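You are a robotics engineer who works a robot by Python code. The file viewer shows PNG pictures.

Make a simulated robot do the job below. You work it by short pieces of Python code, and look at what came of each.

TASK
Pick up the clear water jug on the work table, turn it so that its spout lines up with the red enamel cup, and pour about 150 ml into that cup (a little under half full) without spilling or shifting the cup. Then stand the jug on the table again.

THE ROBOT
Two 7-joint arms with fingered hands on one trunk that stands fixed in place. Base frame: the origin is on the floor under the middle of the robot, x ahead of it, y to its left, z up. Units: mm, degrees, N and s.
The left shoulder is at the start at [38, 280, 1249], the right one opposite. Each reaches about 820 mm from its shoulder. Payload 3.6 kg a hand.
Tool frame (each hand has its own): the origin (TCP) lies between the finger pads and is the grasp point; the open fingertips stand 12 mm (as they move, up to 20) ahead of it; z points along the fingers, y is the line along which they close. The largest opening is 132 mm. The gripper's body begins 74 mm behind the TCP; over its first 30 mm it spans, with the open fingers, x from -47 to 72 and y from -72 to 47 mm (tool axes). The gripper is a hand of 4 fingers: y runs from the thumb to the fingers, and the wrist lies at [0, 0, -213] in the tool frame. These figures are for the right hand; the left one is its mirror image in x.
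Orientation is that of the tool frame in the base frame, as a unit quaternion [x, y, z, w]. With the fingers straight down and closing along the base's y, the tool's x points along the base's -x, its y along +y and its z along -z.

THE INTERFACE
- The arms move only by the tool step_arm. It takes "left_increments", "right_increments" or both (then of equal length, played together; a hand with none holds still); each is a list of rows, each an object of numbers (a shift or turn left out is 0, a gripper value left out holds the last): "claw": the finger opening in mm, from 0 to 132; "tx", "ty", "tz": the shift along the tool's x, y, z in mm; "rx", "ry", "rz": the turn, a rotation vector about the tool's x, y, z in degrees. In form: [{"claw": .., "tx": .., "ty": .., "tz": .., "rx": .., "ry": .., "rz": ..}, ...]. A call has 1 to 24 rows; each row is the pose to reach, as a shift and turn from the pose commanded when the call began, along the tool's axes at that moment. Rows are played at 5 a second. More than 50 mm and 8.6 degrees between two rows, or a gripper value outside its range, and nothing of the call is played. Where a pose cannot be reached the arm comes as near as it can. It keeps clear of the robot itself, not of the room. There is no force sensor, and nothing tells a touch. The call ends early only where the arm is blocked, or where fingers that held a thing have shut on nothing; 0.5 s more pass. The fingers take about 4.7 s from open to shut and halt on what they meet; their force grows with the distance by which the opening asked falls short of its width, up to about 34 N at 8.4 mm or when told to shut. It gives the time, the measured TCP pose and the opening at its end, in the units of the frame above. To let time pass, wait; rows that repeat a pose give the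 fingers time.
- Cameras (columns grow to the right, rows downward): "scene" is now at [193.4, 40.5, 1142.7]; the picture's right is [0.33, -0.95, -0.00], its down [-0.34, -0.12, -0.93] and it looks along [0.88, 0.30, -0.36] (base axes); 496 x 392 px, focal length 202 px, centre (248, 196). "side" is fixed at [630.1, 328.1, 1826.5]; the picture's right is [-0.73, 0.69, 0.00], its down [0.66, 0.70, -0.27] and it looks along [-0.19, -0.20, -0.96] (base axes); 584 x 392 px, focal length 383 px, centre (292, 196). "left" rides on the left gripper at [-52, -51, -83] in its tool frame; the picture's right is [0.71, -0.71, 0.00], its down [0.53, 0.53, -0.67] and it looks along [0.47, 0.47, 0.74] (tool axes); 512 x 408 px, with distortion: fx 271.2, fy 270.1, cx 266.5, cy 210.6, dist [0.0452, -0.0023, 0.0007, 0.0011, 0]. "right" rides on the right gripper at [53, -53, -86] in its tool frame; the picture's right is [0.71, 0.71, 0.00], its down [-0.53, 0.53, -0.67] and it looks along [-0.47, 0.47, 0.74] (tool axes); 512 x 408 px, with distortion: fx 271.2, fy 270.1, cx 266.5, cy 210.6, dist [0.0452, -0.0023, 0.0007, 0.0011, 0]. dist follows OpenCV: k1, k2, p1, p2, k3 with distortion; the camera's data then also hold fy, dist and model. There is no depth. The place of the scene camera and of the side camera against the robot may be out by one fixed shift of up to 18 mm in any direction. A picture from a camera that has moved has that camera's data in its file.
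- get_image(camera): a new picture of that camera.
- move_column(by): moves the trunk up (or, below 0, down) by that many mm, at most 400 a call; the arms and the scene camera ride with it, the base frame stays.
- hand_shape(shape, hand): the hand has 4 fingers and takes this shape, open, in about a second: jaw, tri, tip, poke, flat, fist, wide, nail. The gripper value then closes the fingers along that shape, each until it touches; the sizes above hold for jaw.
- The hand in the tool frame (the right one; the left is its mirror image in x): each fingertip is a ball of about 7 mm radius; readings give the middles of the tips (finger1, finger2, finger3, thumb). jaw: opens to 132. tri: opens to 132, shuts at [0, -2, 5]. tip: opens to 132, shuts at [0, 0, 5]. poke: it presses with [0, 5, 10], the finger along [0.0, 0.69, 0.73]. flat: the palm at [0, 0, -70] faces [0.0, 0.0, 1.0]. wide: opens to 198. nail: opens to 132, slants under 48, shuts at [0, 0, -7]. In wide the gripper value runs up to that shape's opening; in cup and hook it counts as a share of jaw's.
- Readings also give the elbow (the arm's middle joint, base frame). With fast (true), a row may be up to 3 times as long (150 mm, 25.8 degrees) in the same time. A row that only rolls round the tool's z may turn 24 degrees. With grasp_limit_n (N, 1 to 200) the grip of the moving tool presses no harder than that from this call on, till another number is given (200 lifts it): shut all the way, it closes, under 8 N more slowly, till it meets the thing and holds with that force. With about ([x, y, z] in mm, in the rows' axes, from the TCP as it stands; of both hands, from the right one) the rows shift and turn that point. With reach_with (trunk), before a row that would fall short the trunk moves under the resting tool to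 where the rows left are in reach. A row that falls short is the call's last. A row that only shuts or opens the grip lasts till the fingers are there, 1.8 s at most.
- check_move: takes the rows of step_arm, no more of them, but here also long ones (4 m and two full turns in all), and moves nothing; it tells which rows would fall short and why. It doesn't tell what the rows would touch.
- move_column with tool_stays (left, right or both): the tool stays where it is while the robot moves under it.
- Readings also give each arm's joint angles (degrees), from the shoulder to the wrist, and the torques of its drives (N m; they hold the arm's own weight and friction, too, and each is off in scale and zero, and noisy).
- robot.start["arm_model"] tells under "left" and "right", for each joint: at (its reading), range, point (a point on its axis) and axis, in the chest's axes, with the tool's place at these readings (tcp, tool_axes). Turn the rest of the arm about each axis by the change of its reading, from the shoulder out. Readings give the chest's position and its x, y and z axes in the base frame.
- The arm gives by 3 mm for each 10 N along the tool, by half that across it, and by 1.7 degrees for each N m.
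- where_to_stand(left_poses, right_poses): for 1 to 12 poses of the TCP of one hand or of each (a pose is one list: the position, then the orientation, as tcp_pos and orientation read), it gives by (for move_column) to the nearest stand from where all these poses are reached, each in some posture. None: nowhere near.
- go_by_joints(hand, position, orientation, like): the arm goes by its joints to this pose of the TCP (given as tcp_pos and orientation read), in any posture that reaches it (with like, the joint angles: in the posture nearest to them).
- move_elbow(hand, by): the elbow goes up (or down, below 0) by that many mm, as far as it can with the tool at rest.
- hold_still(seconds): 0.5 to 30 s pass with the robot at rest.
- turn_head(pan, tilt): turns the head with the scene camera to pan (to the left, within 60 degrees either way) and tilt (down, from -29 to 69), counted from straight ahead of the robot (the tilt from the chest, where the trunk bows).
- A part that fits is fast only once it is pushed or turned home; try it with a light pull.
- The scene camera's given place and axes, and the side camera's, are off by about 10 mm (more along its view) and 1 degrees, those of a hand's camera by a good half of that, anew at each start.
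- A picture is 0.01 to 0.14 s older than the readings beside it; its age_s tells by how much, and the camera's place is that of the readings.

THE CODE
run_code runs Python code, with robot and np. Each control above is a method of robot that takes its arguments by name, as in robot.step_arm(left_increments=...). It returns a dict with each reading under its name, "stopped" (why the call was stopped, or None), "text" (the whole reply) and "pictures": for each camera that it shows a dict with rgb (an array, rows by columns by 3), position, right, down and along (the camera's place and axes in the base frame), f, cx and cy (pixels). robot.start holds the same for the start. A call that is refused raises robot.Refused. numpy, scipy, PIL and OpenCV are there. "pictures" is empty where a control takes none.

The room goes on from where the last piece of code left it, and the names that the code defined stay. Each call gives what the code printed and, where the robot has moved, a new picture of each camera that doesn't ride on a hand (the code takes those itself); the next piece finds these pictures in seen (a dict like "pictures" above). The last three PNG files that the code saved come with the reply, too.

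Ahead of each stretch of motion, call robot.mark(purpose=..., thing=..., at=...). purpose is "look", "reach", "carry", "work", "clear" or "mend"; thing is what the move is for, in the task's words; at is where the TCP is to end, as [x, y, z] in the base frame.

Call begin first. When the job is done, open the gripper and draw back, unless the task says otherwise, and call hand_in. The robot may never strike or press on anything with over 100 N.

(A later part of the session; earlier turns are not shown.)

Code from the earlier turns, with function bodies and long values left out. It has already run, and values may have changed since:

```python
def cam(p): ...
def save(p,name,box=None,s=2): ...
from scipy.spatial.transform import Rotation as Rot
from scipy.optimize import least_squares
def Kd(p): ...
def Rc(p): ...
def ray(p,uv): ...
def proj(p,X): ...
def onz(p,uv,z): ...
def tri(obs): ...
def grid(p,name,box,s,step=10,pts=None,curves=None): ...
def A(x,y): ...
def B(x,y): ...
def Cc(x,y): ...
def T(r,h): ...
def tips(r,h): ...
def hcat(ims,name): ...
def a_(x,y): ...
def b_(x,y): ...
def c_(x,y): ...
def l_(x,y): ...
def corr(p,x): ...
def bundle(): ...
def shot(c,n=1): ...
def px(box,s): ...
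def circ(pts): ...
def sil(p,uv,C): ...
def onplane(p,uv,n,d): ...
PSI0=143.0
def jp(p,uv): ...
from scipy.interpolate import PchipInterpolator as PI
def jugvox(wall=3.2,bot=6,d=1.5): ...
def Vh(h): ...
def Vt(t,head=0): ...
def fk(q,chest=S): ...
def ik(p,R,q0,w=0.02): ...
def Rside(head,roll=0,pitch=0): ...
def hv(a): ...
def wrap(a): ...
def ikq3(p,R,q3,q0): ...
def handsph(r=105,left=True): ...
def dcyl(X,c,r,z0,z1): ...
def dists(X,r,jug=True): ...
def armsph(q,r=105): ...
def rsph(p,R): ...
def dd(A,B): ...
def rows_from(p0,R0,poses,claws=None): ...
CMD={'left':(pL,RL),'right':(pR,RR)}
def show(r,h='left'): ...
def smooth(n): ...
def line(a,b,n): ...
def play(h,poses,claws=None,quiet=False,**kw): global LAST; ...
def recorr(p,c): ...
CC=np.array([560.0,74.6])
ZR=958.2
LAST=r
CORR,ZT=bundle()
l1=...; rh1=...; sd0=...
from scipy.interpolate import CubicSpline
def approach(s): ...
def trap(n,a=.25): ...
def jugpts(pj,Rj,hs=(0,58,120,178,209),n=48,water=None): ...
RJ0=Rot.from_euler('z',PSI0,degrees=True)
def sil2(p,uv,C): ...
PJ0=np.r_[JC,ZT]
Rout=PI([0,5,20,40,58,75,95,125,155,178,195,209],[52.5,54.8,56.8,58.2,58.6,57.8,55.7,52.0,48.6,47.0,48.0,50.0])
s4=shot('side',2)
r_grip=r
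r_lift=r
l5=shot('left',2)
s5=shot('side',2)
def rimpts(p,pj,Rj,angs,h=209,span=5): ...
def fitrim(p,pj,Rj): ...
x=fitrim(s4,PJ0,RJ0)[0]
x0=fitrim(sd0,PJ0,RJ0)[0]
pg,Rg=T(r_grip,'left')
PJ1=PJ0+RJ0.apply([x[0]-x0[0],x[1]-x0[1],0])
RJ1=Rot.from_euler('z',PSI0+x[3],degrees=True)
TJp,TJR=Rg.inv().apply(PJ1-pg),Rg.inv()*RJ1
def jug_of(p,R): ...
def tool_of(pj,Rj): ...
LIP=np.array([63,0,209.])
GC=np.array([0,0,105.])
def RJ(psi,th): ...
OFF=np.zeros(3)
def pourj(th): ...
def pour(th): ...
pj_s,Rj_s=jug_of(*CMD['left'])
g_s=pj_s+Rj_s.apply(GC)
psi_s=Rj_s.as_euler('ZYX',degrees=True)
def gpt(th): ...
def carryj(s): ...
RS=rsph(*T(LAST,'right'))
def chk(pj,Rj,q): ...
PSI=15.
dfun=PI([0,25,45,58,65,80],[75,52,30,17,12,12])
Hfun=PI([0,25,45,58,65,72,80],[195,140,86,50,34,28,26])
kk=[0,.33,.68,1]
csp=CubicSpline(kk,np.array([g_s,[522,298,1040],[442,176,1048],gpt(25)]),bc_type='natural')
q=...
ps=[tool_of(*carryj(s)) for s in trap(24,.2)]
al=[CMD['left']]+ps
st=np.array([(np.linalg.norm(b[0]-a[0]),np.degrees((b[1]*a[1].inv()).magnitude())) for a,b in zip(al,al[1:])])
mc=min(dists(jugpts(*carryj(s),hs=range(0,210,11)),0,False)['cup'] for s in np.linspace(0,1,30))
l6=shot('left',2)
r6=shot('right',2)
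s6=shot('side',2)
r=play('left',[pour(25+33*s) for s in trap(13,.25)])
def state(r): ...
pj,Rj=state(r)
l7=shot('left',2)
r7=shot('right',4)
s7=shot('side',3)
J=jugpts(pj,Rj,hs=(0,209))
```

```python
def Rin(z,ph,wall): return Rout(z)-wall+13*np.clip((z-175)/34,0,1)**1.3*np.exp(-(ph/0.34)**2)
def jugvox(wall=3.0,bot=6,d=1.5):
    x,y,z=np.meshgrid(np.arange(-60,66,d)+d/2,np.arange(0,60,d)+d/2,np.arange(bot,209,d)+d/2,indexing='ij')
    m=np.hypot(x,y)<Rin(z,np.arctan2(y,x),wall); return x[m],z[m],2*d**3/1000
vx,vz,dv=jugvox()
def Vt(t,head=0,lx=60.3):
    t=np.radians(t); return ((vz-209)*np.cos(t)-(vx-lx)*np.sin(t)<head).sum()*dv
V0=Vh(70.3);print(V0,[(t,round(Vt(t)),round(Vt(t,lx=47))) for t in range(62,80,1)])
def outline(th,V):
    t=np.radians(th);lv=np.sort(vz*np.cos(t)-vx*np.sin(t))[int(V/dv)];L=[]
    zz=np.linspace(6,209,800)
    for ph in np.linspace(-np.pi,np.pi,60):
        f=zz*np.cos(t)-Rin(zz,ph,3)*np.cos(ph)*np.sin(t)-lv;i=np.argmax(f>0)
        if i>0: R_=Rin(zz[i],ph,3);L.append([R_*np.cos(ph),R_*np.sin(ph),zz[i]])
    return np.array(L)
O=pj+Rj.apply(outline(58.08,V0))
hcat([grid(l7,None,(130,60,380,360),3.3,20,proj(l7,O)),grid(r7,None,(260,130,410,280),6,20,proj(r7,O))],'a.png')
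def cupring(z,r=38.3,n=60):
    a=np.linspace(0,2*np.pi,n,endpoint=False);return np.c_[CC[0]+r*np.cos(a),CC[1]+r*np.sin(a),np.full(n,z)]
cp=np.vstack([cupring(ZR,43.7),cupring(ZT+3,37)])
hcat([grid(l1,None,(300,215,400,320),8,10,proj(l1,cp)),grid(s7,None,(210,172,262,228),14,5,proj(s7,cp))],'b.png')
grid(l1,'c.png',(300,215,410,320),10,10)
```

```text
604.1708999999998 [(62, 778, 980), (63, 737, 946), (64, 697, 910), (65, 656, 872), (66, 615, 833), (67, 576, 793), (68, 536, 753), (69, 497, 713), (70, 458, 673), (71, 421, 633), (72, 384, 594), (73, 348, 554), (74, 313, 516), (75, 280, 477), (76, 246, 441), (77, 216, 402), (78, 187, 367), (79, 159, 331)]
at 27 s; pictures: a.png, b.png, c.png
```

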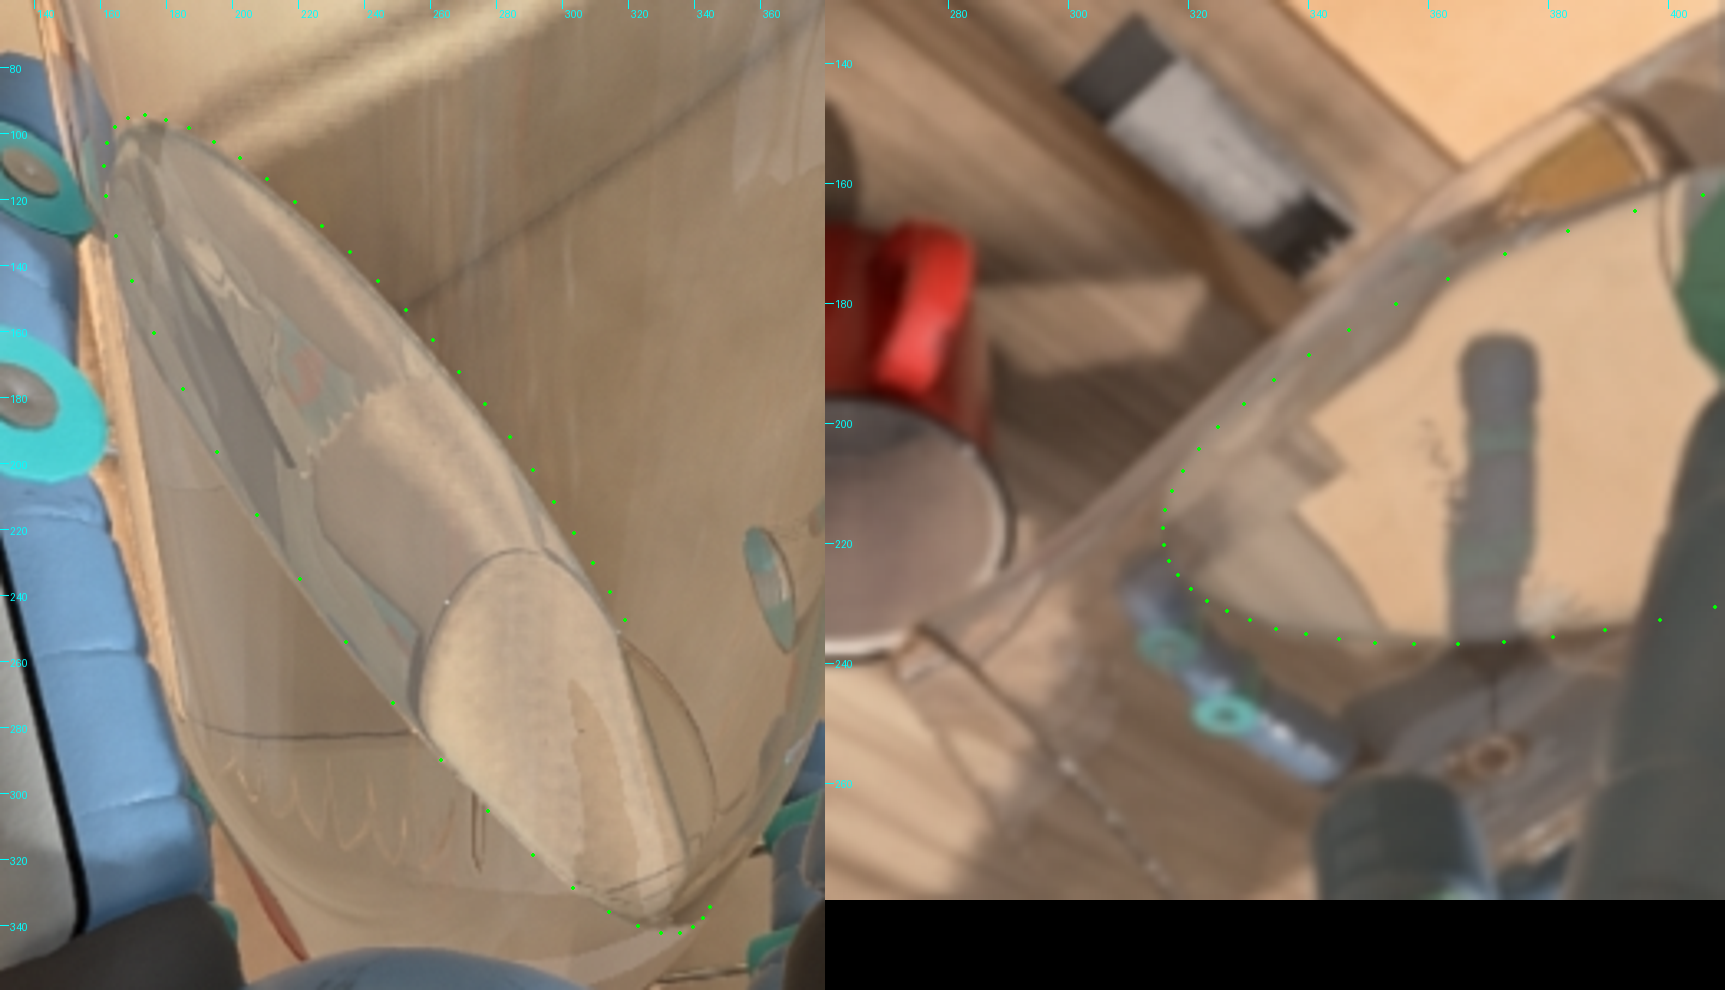

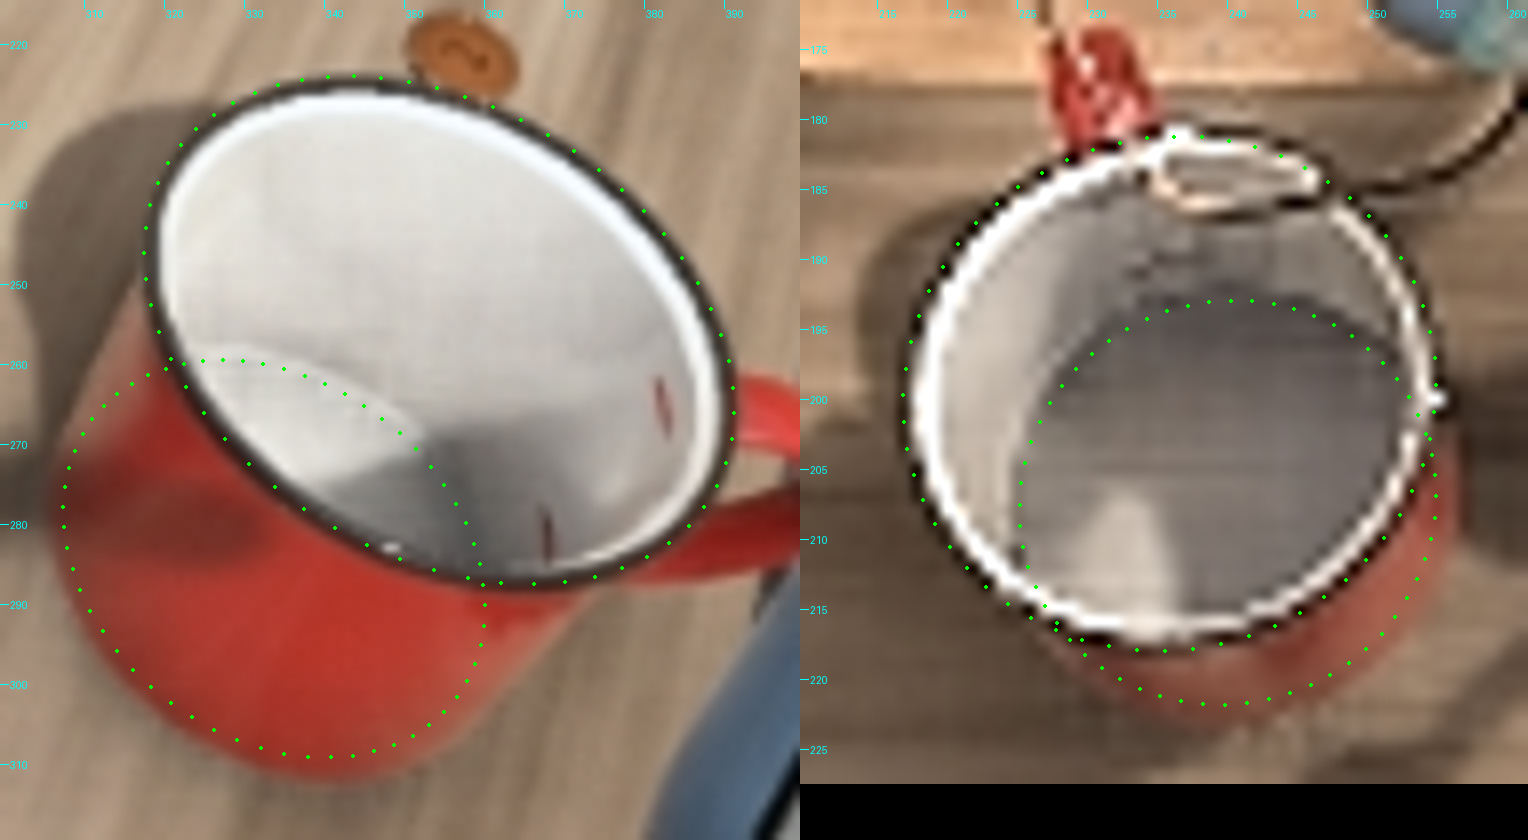

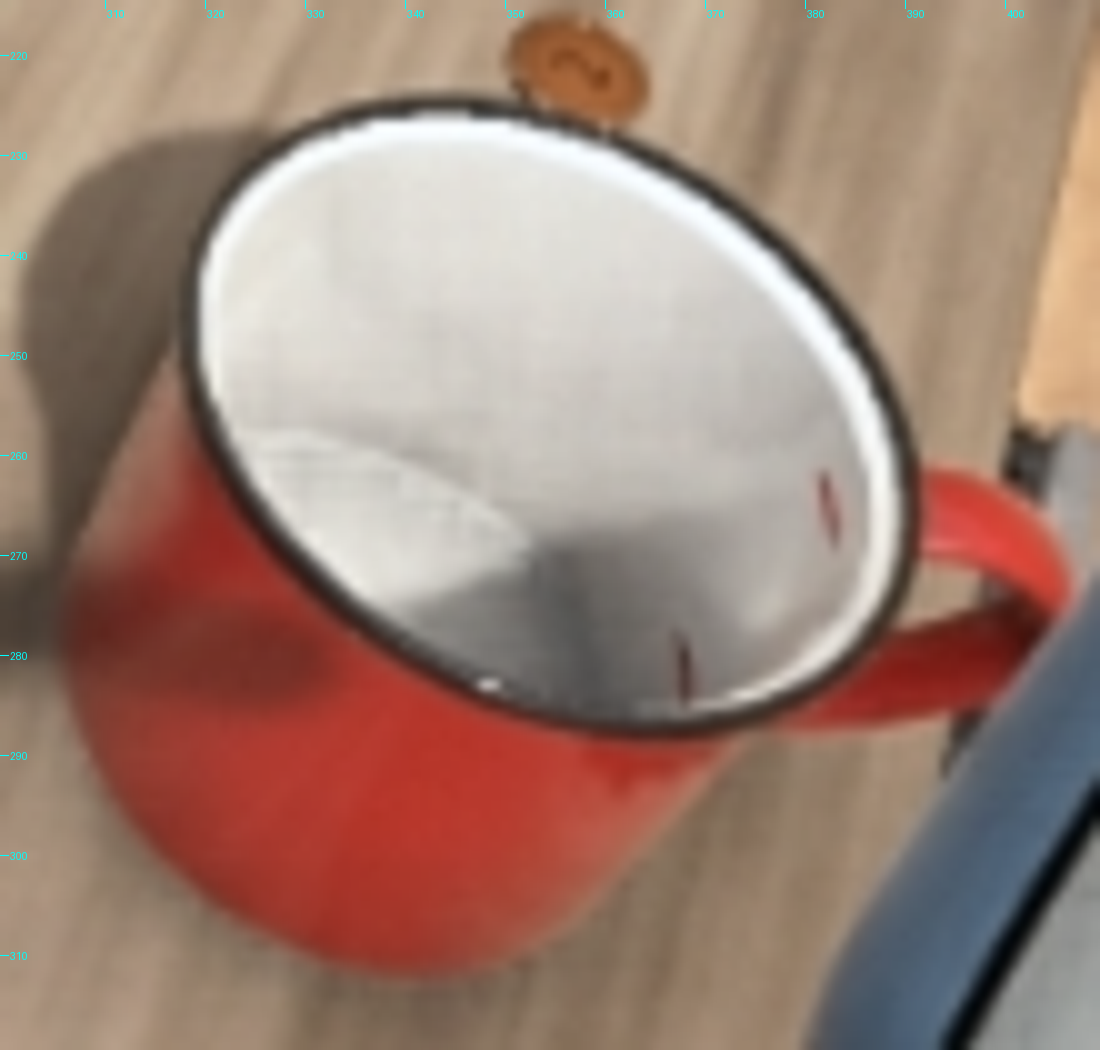

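```python
ths=[59,60.8,62.6,64,65,65.8,66.4,67,67.5,68,68.3,68.5]
ps=[]
for i,t in enumerate(ths):
    OFF=np.array([1.5,2.2,0])*min(1,(i+1)/4);ps.append(pour(t))
r=play('left',ps)
def look(tag=None):
    rr=robot.get_image(camera='right');p=dict(rr['pictures']['right']);p['raw']={k:v for k,v in p.items() if k!='rgb'};a=corr(p,CORR['right']);a['t']=rr.get('time')
    return a
ra=look();sa=shot('side');la=shot('left');rb=look()
pj,Rj=state(r);print(ra['t'],rb['t'])
hcat([grid(ra,None,(220,165,320,265),8,10),grid(rb,None,(220,165,320,265),8,10)],'a.png')
hcat([grid(la,None,(0,0,512,408),1.9,0),grid(sa,None,(205,145,285,230),9,10)],'b.png')
```

```text
t 30.0 stopped None
  tcp_pos [430.9, 57.8, 1005.6]
  orientation [0.213, -0.646, 0.73, 0.063]
  width 136.7
  fingertips [[-69.5, 0.3, 6.3], [-0.4, 79.6, 0.2], [82.5, 0.6, -2.0], [-0.4, -73.0, 5.8]]
  joint angles [68.5, 51.0, -108.4, 100.6, -115.7, -46.1, 27.1]
  joint torques [18.72, 3.48, 10.11, 2.56, 0.24, -4.26, 0.3]
  elbow [292.2, 456.6, 1190.9]
  chest [4.8, 0.6, 1239.5]
  err [ 1.  -0.  -0.1] [0.29 0.05 0.11] None
jug psi,th,roll [15.85 68.47  0.79] tilt 68.47 lip-cup [-9.2 -0.6 30.1]
None None
at 30 s; pictures: scene, side, a.png, b.png
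```

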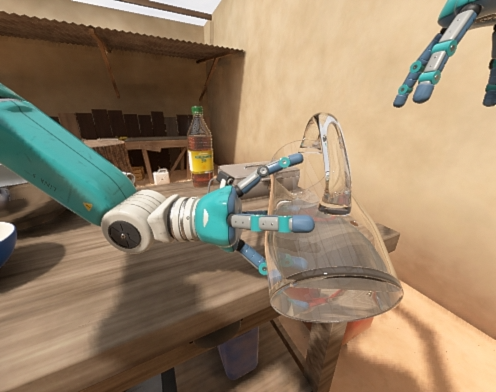

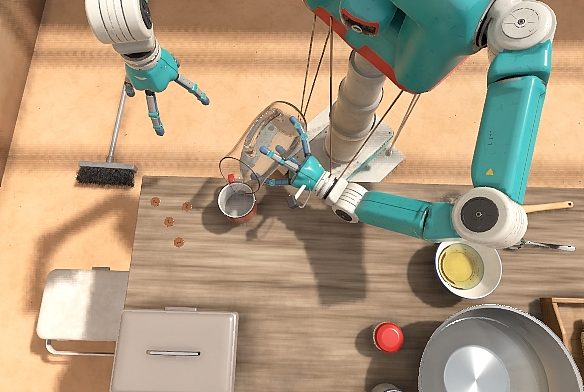

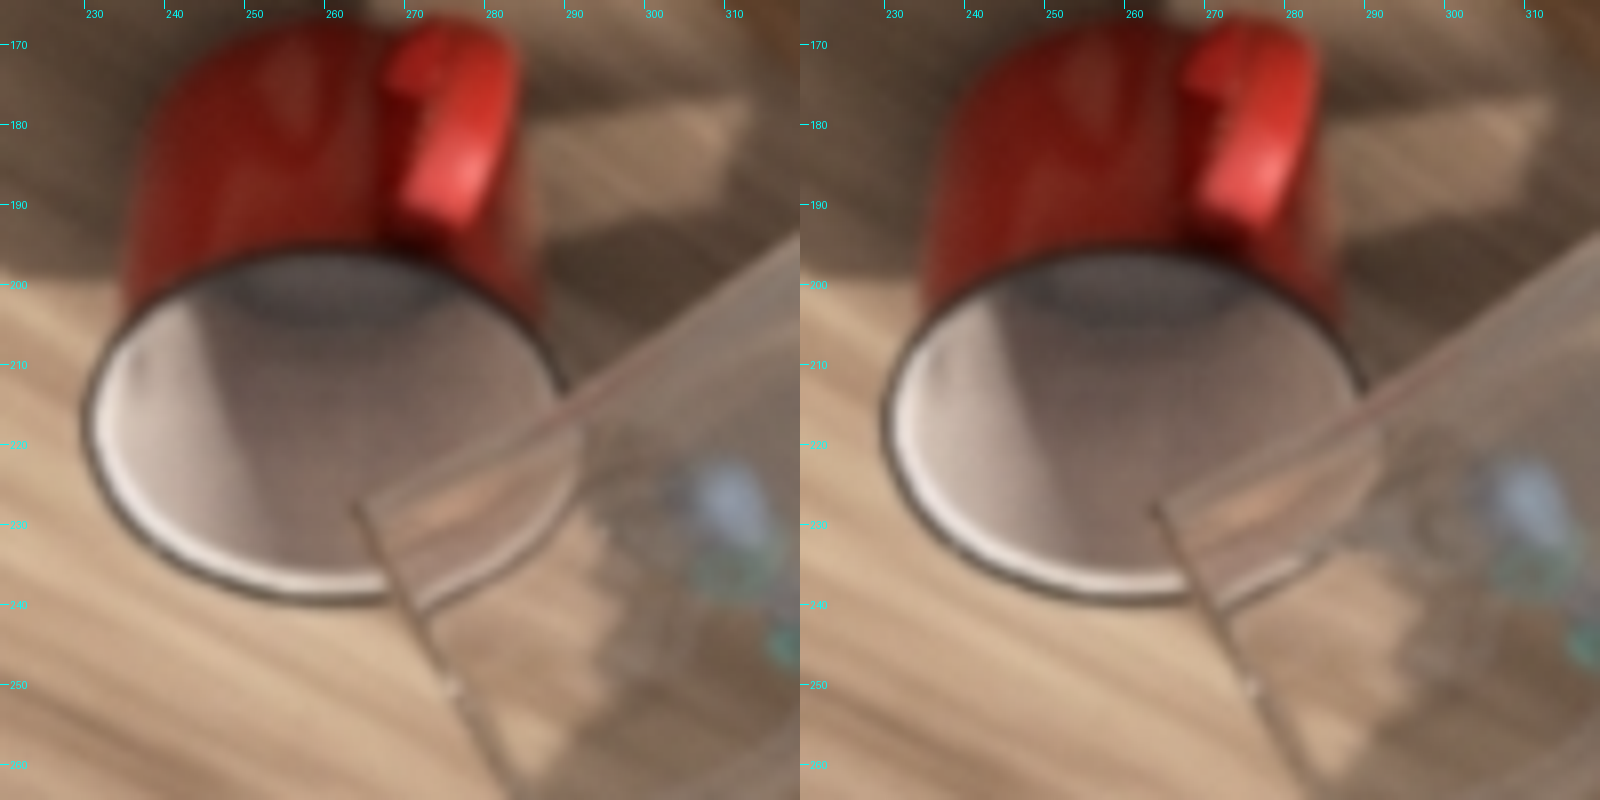

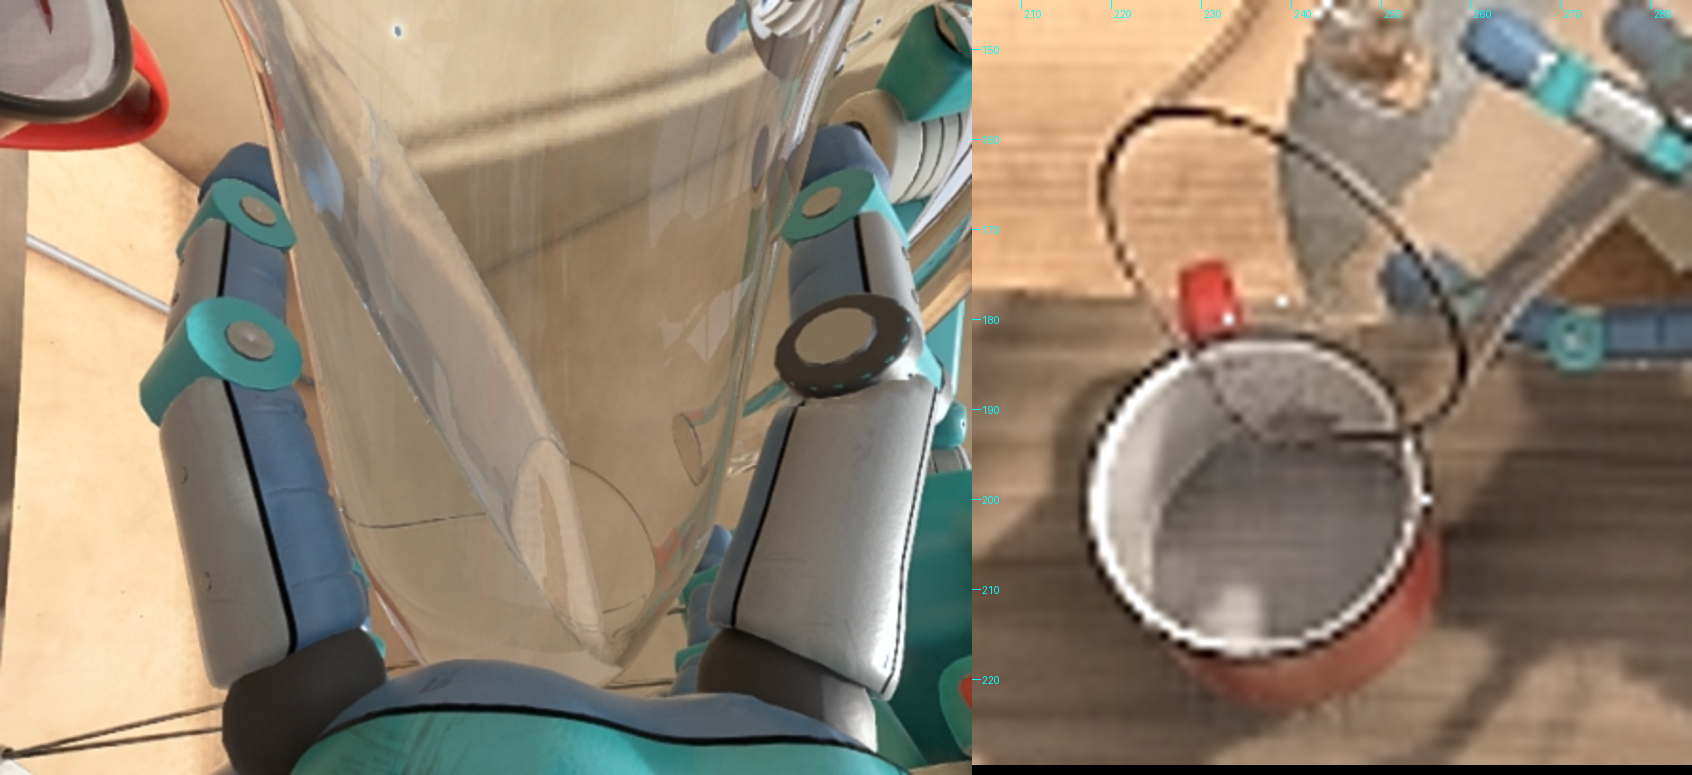

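```python
rE=shot('right',3);sE=shot('side',3)
r=play('left',[pour(t) for t in(68.8,69.2,69.6,69.9,70)],quiet=True)
ra=look();sa=shot('side');la=shot('left');rb=look()
pj,Rj=state(r);print(r['time'],r['left_fingertips'])
hcat([grid(rE,None,(220,175,310,265),6.5,10),grid(ra,None,(220,175,310,265),6.5,10),grid(rb,None,(220,175,310,265),6.5,10)],'a.png')
hcat([grid(la,None,(0,0,512,408),1.9,0),grid(sa,None,(205,145,285,230),9,10)],'b.png')
```

```text
err [ 0.2 -1.   1. ] [ 0.45 -0.02  0.14] None
jug psi,th,roll [16.33 69.86  1.26] tilt 69.86 lip-cup [-9.9 -1.4 30.3]
32.2 [[-69.5, 0.3, 6.3], [-0.4, 79.6, 0.2], [82.5, 0.6, -2.0], [-0.4, -73.0, 5.8]]
at 33 s; pictures: scene, side, a.png, b.png
```

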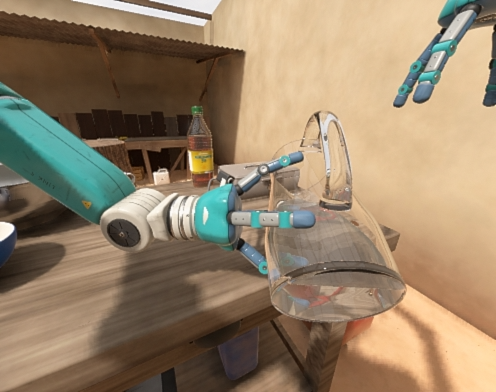

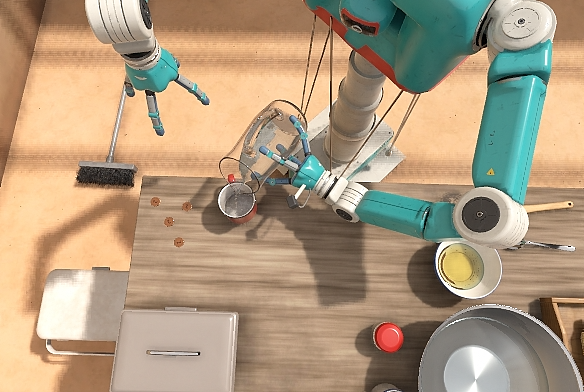

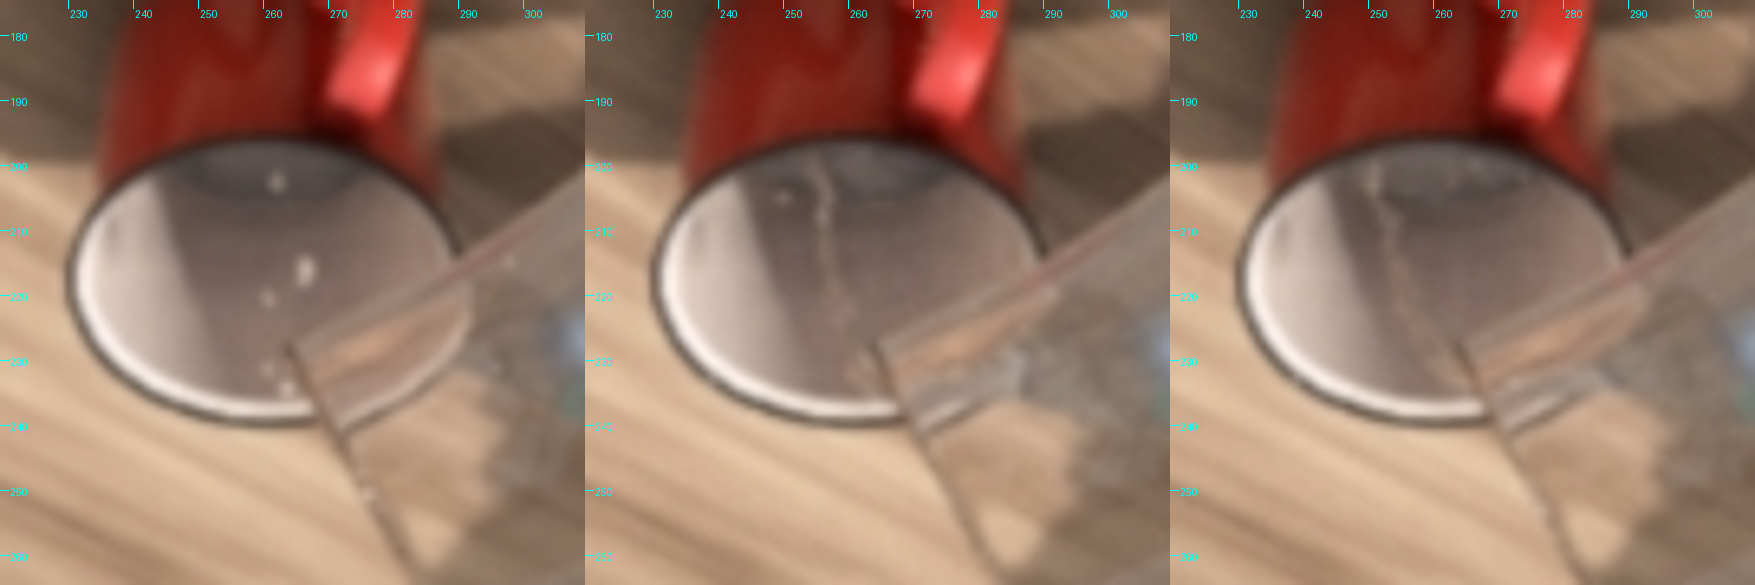

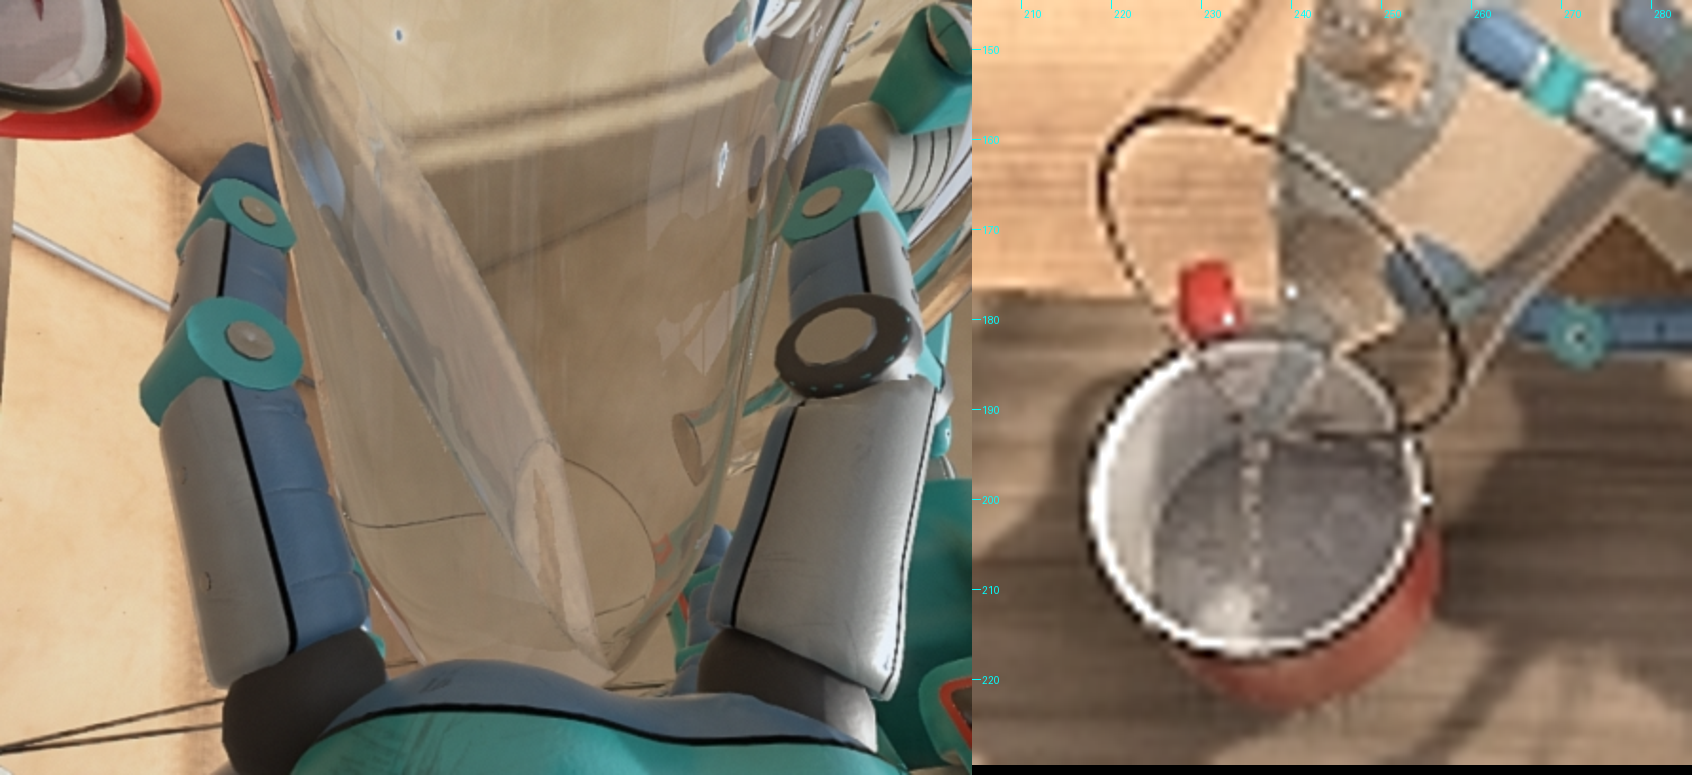

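```python
ps=[]
for i,t in enumerate((70.2,70.4,70.6,70.75,70.9,71,71.05,71.1)):
    OFF=np.array([1.5,2.2,0])-3*hv(PSI)*(i+1)/8;ps.append(pour(t))
r=play('left',ps,quiet=True)
ra=look();sa=shot('side');la=shot('left');ca=shot('scene')
pj,Rj=state(r);print(r['time'],r['left_fingertips'])
HIST=[(r,ra,sa,la,ca)]
def enh(p,box,lo=50,hi=200):
    q=dict(p);q['rgb']=np.clip((p['rgb'].astype(float)-lo)/(hi-lo)*255,0,255);return q
def levels(p,Vs=(50,100,150)):
    o=[]
    for V in Vs:
        X=cupring(882+V/4.6,38.3,24);d=np.array(p['position'])[:2]-CC;o.append(proj(p,X[(X[:,:2]-CC)@d<0]))
    return np.vstack(o)
bx=(226,190,296,246)
hcat([grid(enh(ra,bx),None,bx,12,5),grid(enh(ra,bx),None,bx,12,5,levels(ra))],'a.png')
bs=(213,176,259,222)
hcat([grid(enh(sa,bs),None,bs,18,5),grid(enh(sa,bs),None,bs,18,5,levels(sa))],'b.png')
```

```text
err [-0.9 -0.3  0.3] [0.13 0.04 0.2 ] None
jug psi,th,roll [15.6  71.1   0.42] tilt 71.1 lip-cup [-14.   -1.5  28.7]
37.3 [[-69.5, 0.3, 6.3], [-0.4, 79.6, 0.2], [82.5, 0.6, -2.0], [-0.4, -73.0, 5.8]]
at 38 s; pictures: scene, side, a.png, b.png
```

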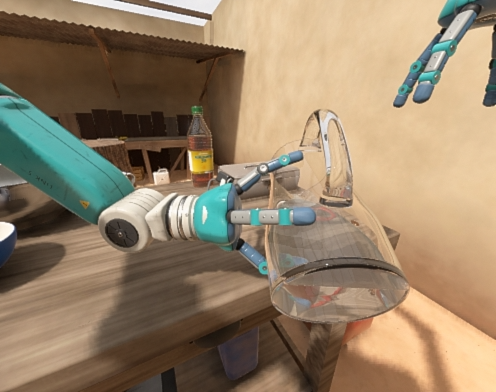

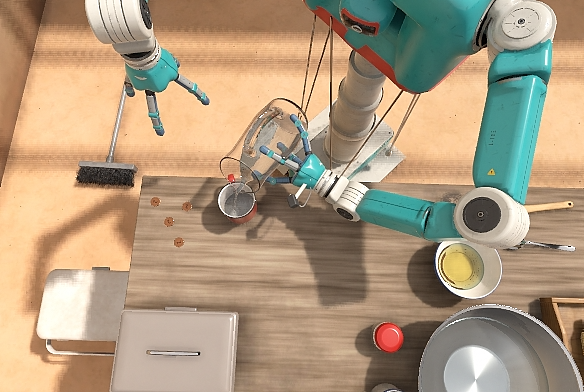

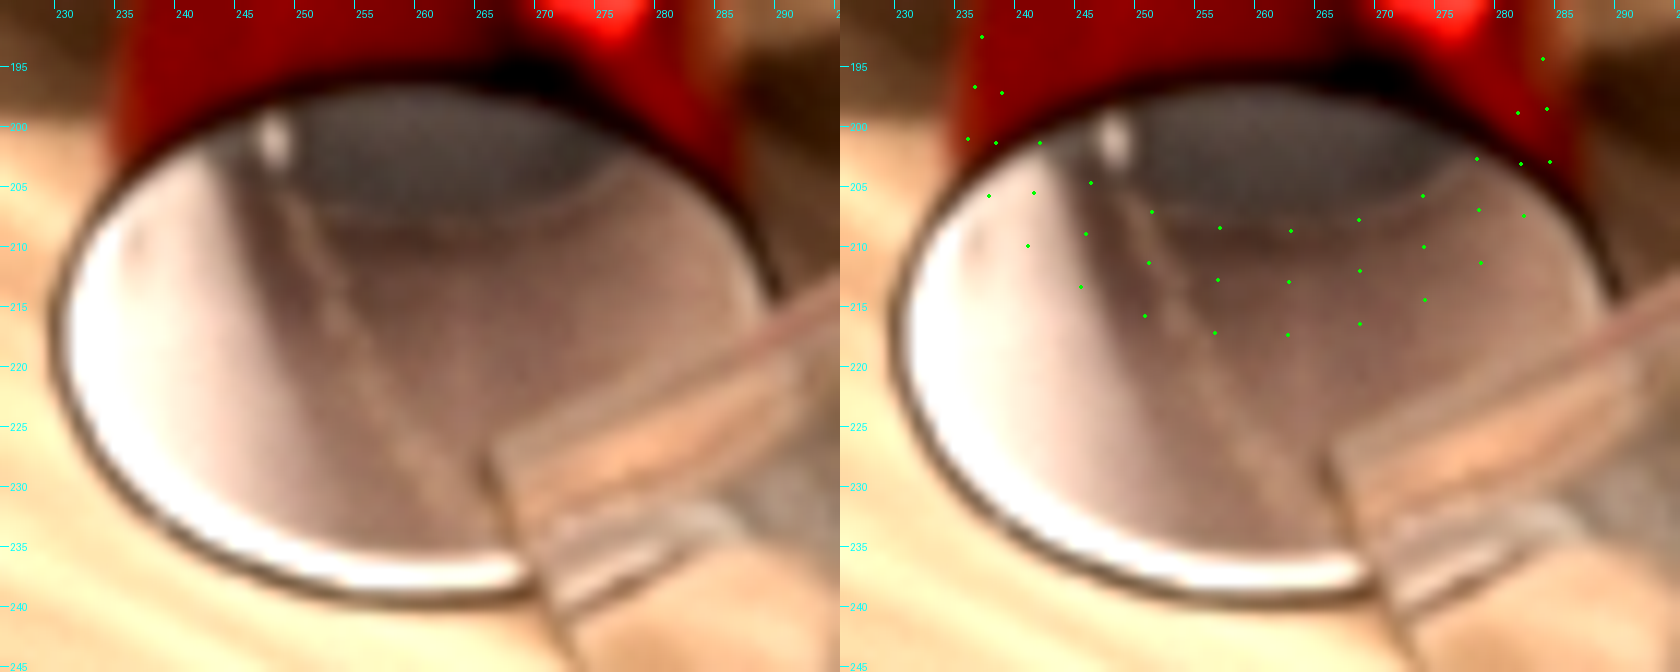

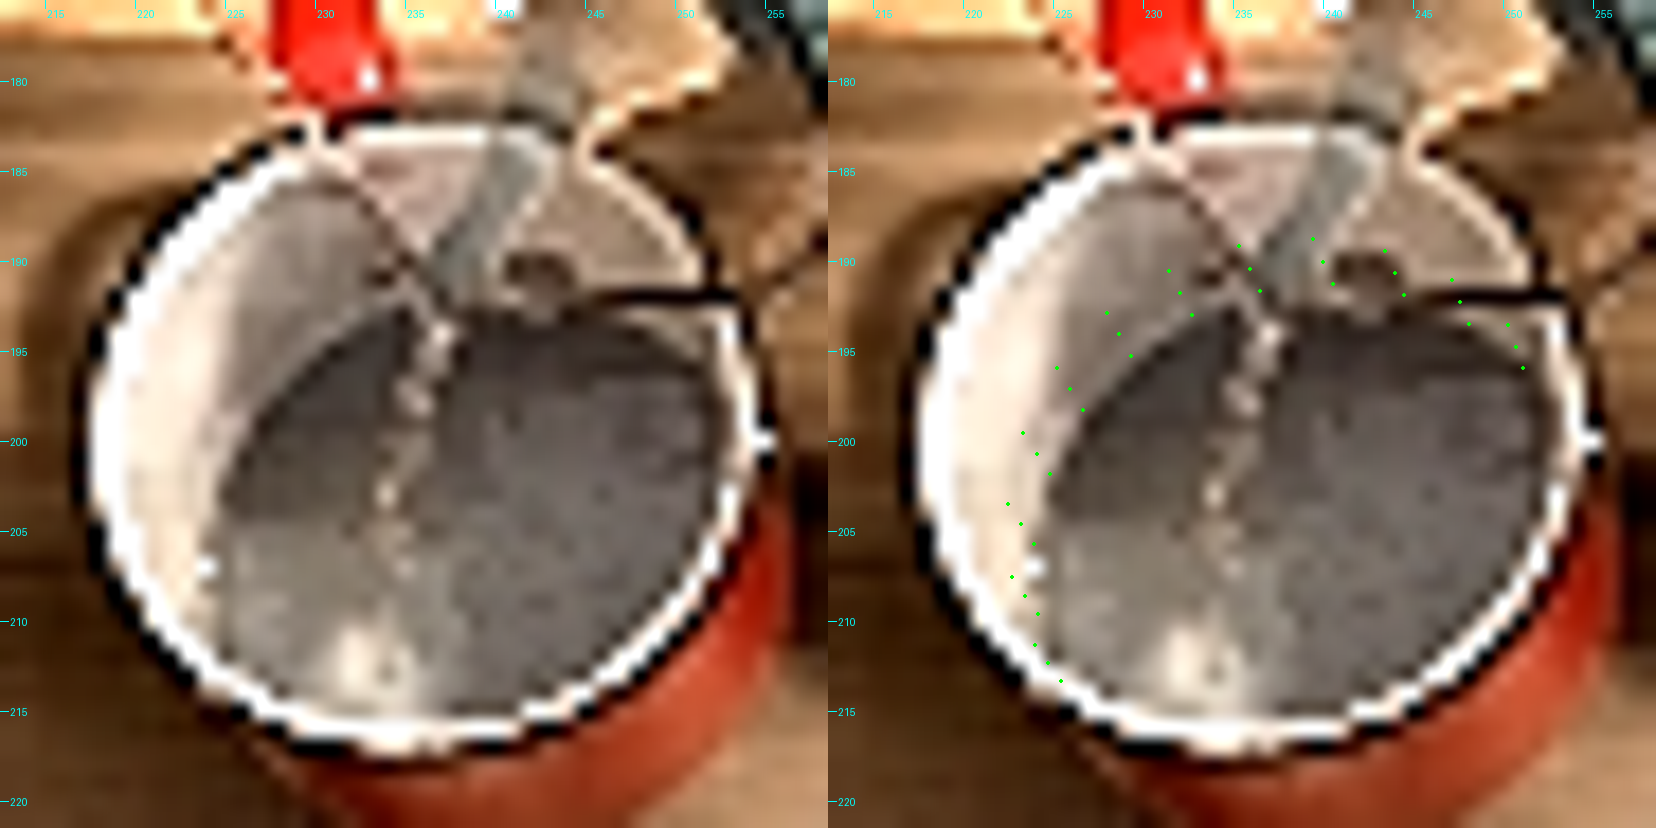

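```python
from scipy.ndimage import map_coordinates,gaussian_filter1d
def wallprof(p,az=np.arange(80,131,3.),zs=np.arange(880,936,.5),r=38.3):
    A_,Z=np.meshgrid(np.radians(az),zs)
    uv=proj(p,np.c_[CC[0]+r*np.cos(A_.ravel()),CC[1]+r*np.sin(A_.ravel()),Z.ravel()])
    im=p['rgb'].astype(float)
    return zs,np.stack([map_coordinates(im[...,c],[uv[:,1],uv[:,0]],order=1).reshape(Z.shape).mean(1) for c in range(3)],1)
def level(p,lo=884,hi=926):
    zs,c=wallprof(p,np.arange(82,116,2.));f=(c[:,0]-c[:,2])/c.sum(1)
    g=gaussian_filter1d(f,2,order=1);m=(zs>=lo)&(zs<=hi);i=np.argmax(np.where(m,g,-9));return zs[i],round(g[i]*1000,1)
zs,c=wallprof(ra)
for z,k in list(zip(zs,c))[::3]:print(z,k.round(),round((k[0]-k[2])/k.sum(),3))
print(level(ra),level(rb),level(r7))
zs,c=wallprof(r7);print([(z,int(k.mean())) for z,k in list(zip(zs,c))[:24:2]])
def rimfit(p,z=ZR):
    g=p['rgb'].astype(float)[...,1];o=[]
    for a in np.radians(np.arange(0,360,6)):
        rr=np.linspace(38,49,45);uv=proj(p,np.c_[CC[0]+rr*np.cos(a),CC[1]+rr*np.sin(a),np.full(45,z)])
        v=map_coordinates(g,[uv[:,1],uv[:,0]],order=3);i=np.argmin(np.gradient(v));o.append(CC+rr[i]*np.array([np.cos(a),np.sin(a)]))
    o=np.array(o);return least_squares(lambda x:np.hypot(*(o-x[:2]).T)-x[2],np.r_[CC,43],loss='cauchy',f_scale=.4).x.round(2)
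print(rimfit(rh1),rimfit(r7),rimfit(ra),rimfit(sd0),rimfit(sa),rimfit(l1))
fl=px((300,215),10)
print('outer',[sil(l1,fl(*q),CC) for q in[(170,350),(120,450),(75,545)]])
fr=px((220,165),8);print([sil(rE,fr(*q),CC) for q in[(120,300),(133,200),(150,125),(548,300),(535,200)]])
```

```text
880.0 [89. 79. 75.] 0.056
881.5 [89. 80. 76.] 0.054
883.0 [90. 81. 77.] 0.053
884.5 [91. 81. 77.] 0.055
886.0 [92. 82. 77.] 0.059
887.5 [94. 83. 78.] 0.064
889.0 [97. 85. 79.] 0.069
890.5 [101.  87.  81.] 0.075
892.0 [104.  89.  82.] 0.081
893.5 [105.  88.  81.] 0.088
895.0 [105.  87.  79.] 0.093
896.5 [105.  87.  79.] 0.098
898.0 [107.  88.  80.] 0.099
899.5 [109.  90.  82.] 0.099
901.0 [113.  93.  84.] 0.098
902.5 [116.  95.  87.] 0.098
904.0 [118.  97.  88.] 0.098
905.5 [120.  98.  89.] 0.099
907.0 [121.  99.  90.] 0.099
908.5 [122. 100.  91.] 0.1
910.0 [123. 101.  92.] 0.1
911.5 [125. 102.  93.] 0.1
913.0 [127. 104.  94.] 0.1
914.5 [129. 106.  96.] 0.1
916.0 [130. 107.  97.] 0.1
917.5 [132. 108.  98.] 0.1
919.0 [133. 109.  99.] 0.101
920.5 [135. 110. 100.] 0.101
922.0 [136. 112. 101.] 0.101
923.5 [138. 113. 102.] 0.101
925.0 [139. 114. 103.] 0.101
926.5 [140. 115. 103.] 0.103
928.0 [141. 116. 103.] 0.104
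929.5 [142. 116. 104.] 0.104
931.0 [144. 118. 105.] 0.104
932.5 [147. 122. 108.] 0.103
934.0 [151. 126. 112.] 0.101
935.5 [154. 130. 115.] 0.099
(np.float64(892.5), np.float64(2.1)) (np.float64(888.0), np.float64(1.8)) (np.float64(887.0), np.float64(1.8))
[(np.float64(880.0), 69), (np.float64(881.0), 70), (np.float64(882.0), 71), (np.float64(883.0), 72), (np.float64(884.0), 74), (np.float64(885.0), 77), (np.float64(886.0), 79), (np.float64(887.0), 81), (np.float64(888.0), 82), (np.float64(889.0), 83), (np.float64(890.0), 84), (np.float64(891.0), 85)]
[559.43  73.44  41.57] [559.24  74.79  41.64] [559.32  75.15  41.66] [559.79  74.62  41.92] [559.8   74.69  41.94] [559.18  74.9   41.41]
outer [(np.float64(53.0), np.float64(40.3)), (np.float64(28.3), np.float64(40.5)), (np.float64(2.5), np.float64(40.3))]
[(np.float64(50.4), np.float64(39.2)), (np.float64(19.8), np.float64(39.5)), (np.float64(-6.3), np.float64(38.2)), (np.float64(47.4), np.float64(41.9)), (np.float64(16.0), np.float64(41.0))]
at 38 s; pictures: none, as the robot has not moved
```

```python
def Vof(z): return (z-884.2)*4.65
def levels(p,Vs=(50,100,150)):
    o=[]
    for V in Vs:
        X=cupring(884.2+V/4.65,38.3,24);d=np.array(p['position'])[:2]-CC;o.append(proj(p,X[(X[:,:2]-CC)@d<0]))
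    return np.vstack(o)
r=play('left',[pour(t) for t in np.linspace(71.1,72.1,9)[1:]],quiet=True)
ra=look();sa=shot('side')
pj,Rj=state(r);print(r['time'],r['left_fingertips'])
HIST.append((r,ra,sa))
def report(ra,sa):
    hcat([grid(enh(ra,bx),None,bx,12,5),grid(enh(ra,bx),None,bx,12,5,levels(ra))],'a.png')
    hcat([grid(enh(sa,bs),None,bs,18,5),grid(enh(sa,bs),None,bs,18,5,levels(sa))],'b.png')
    zs,c=wallprof(ra);print([(float(z),int(k.mean()),int(1000*(k[0]-k[2])/k.sum())) for z,k in list(zip(zs,c))[8:96:2]]);print(level(ra))
report(ra,sa)
```

```text
err [-0.2  0.2  0.4] [0.19 0.06 0.18] None
jug psi,th,roll [15.81 72.1   0.66] tilt 72.1 lip-cup [-13.3  -1.   28.3]
42.2 [[-69.5, 0.3, 6.3], [-0.4, 79.6, 0.2], [82.5, 0.6, -2.0], [-0.4, -73.0, 5.8]]
[(884.0, 75, 56), (885.0, 75, 57), (886.0, 75, 59), (887.0, 74, 60), (888.0, 74, 62), (889.0, 74, 64), (890.0, 74, 65), (891.0, 74, 66), (892.0, 75, 68), (893.0, 75, 70), (894.0, 75, 72), (895.0, 75, 74), (896.0, 76, 76), (897.0, 77, 79), (898.0, 78, 81), (899.0, 79, 84), (900.0, 80, 86), (901.0, 82, 88), (902.0, 83, 91), (903.0, 84, 94), (904.0, 86, 97), (905.0, 87, 98), (906.0, 88, 100), (907.0, 89, 101), (908.0, 90, 102), (909.0, 90, 102), (910.0, 91, 102), (911.0, 92, 102), (912.0, 93, 102), (913.0, 95, 103), (914.0, 96, 103), (915.0, 97, 103), (916.0, 98, 104), (917.0, 99, 103), (918.0, 100, 103), (919.0, 100, 103), (920.0, 101, 103), (921.0, 102, 102), (922.0, 103, 101), (923.0, 104, 101), (924.0, 105, 101), (925.0, 106, 101), (926.0, 106, 102), (927.0, 106, 103)]
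(np.float64(902.5), np.float64(1.3))
at 42 s; pictures: scene, side, a.png, b.png
```

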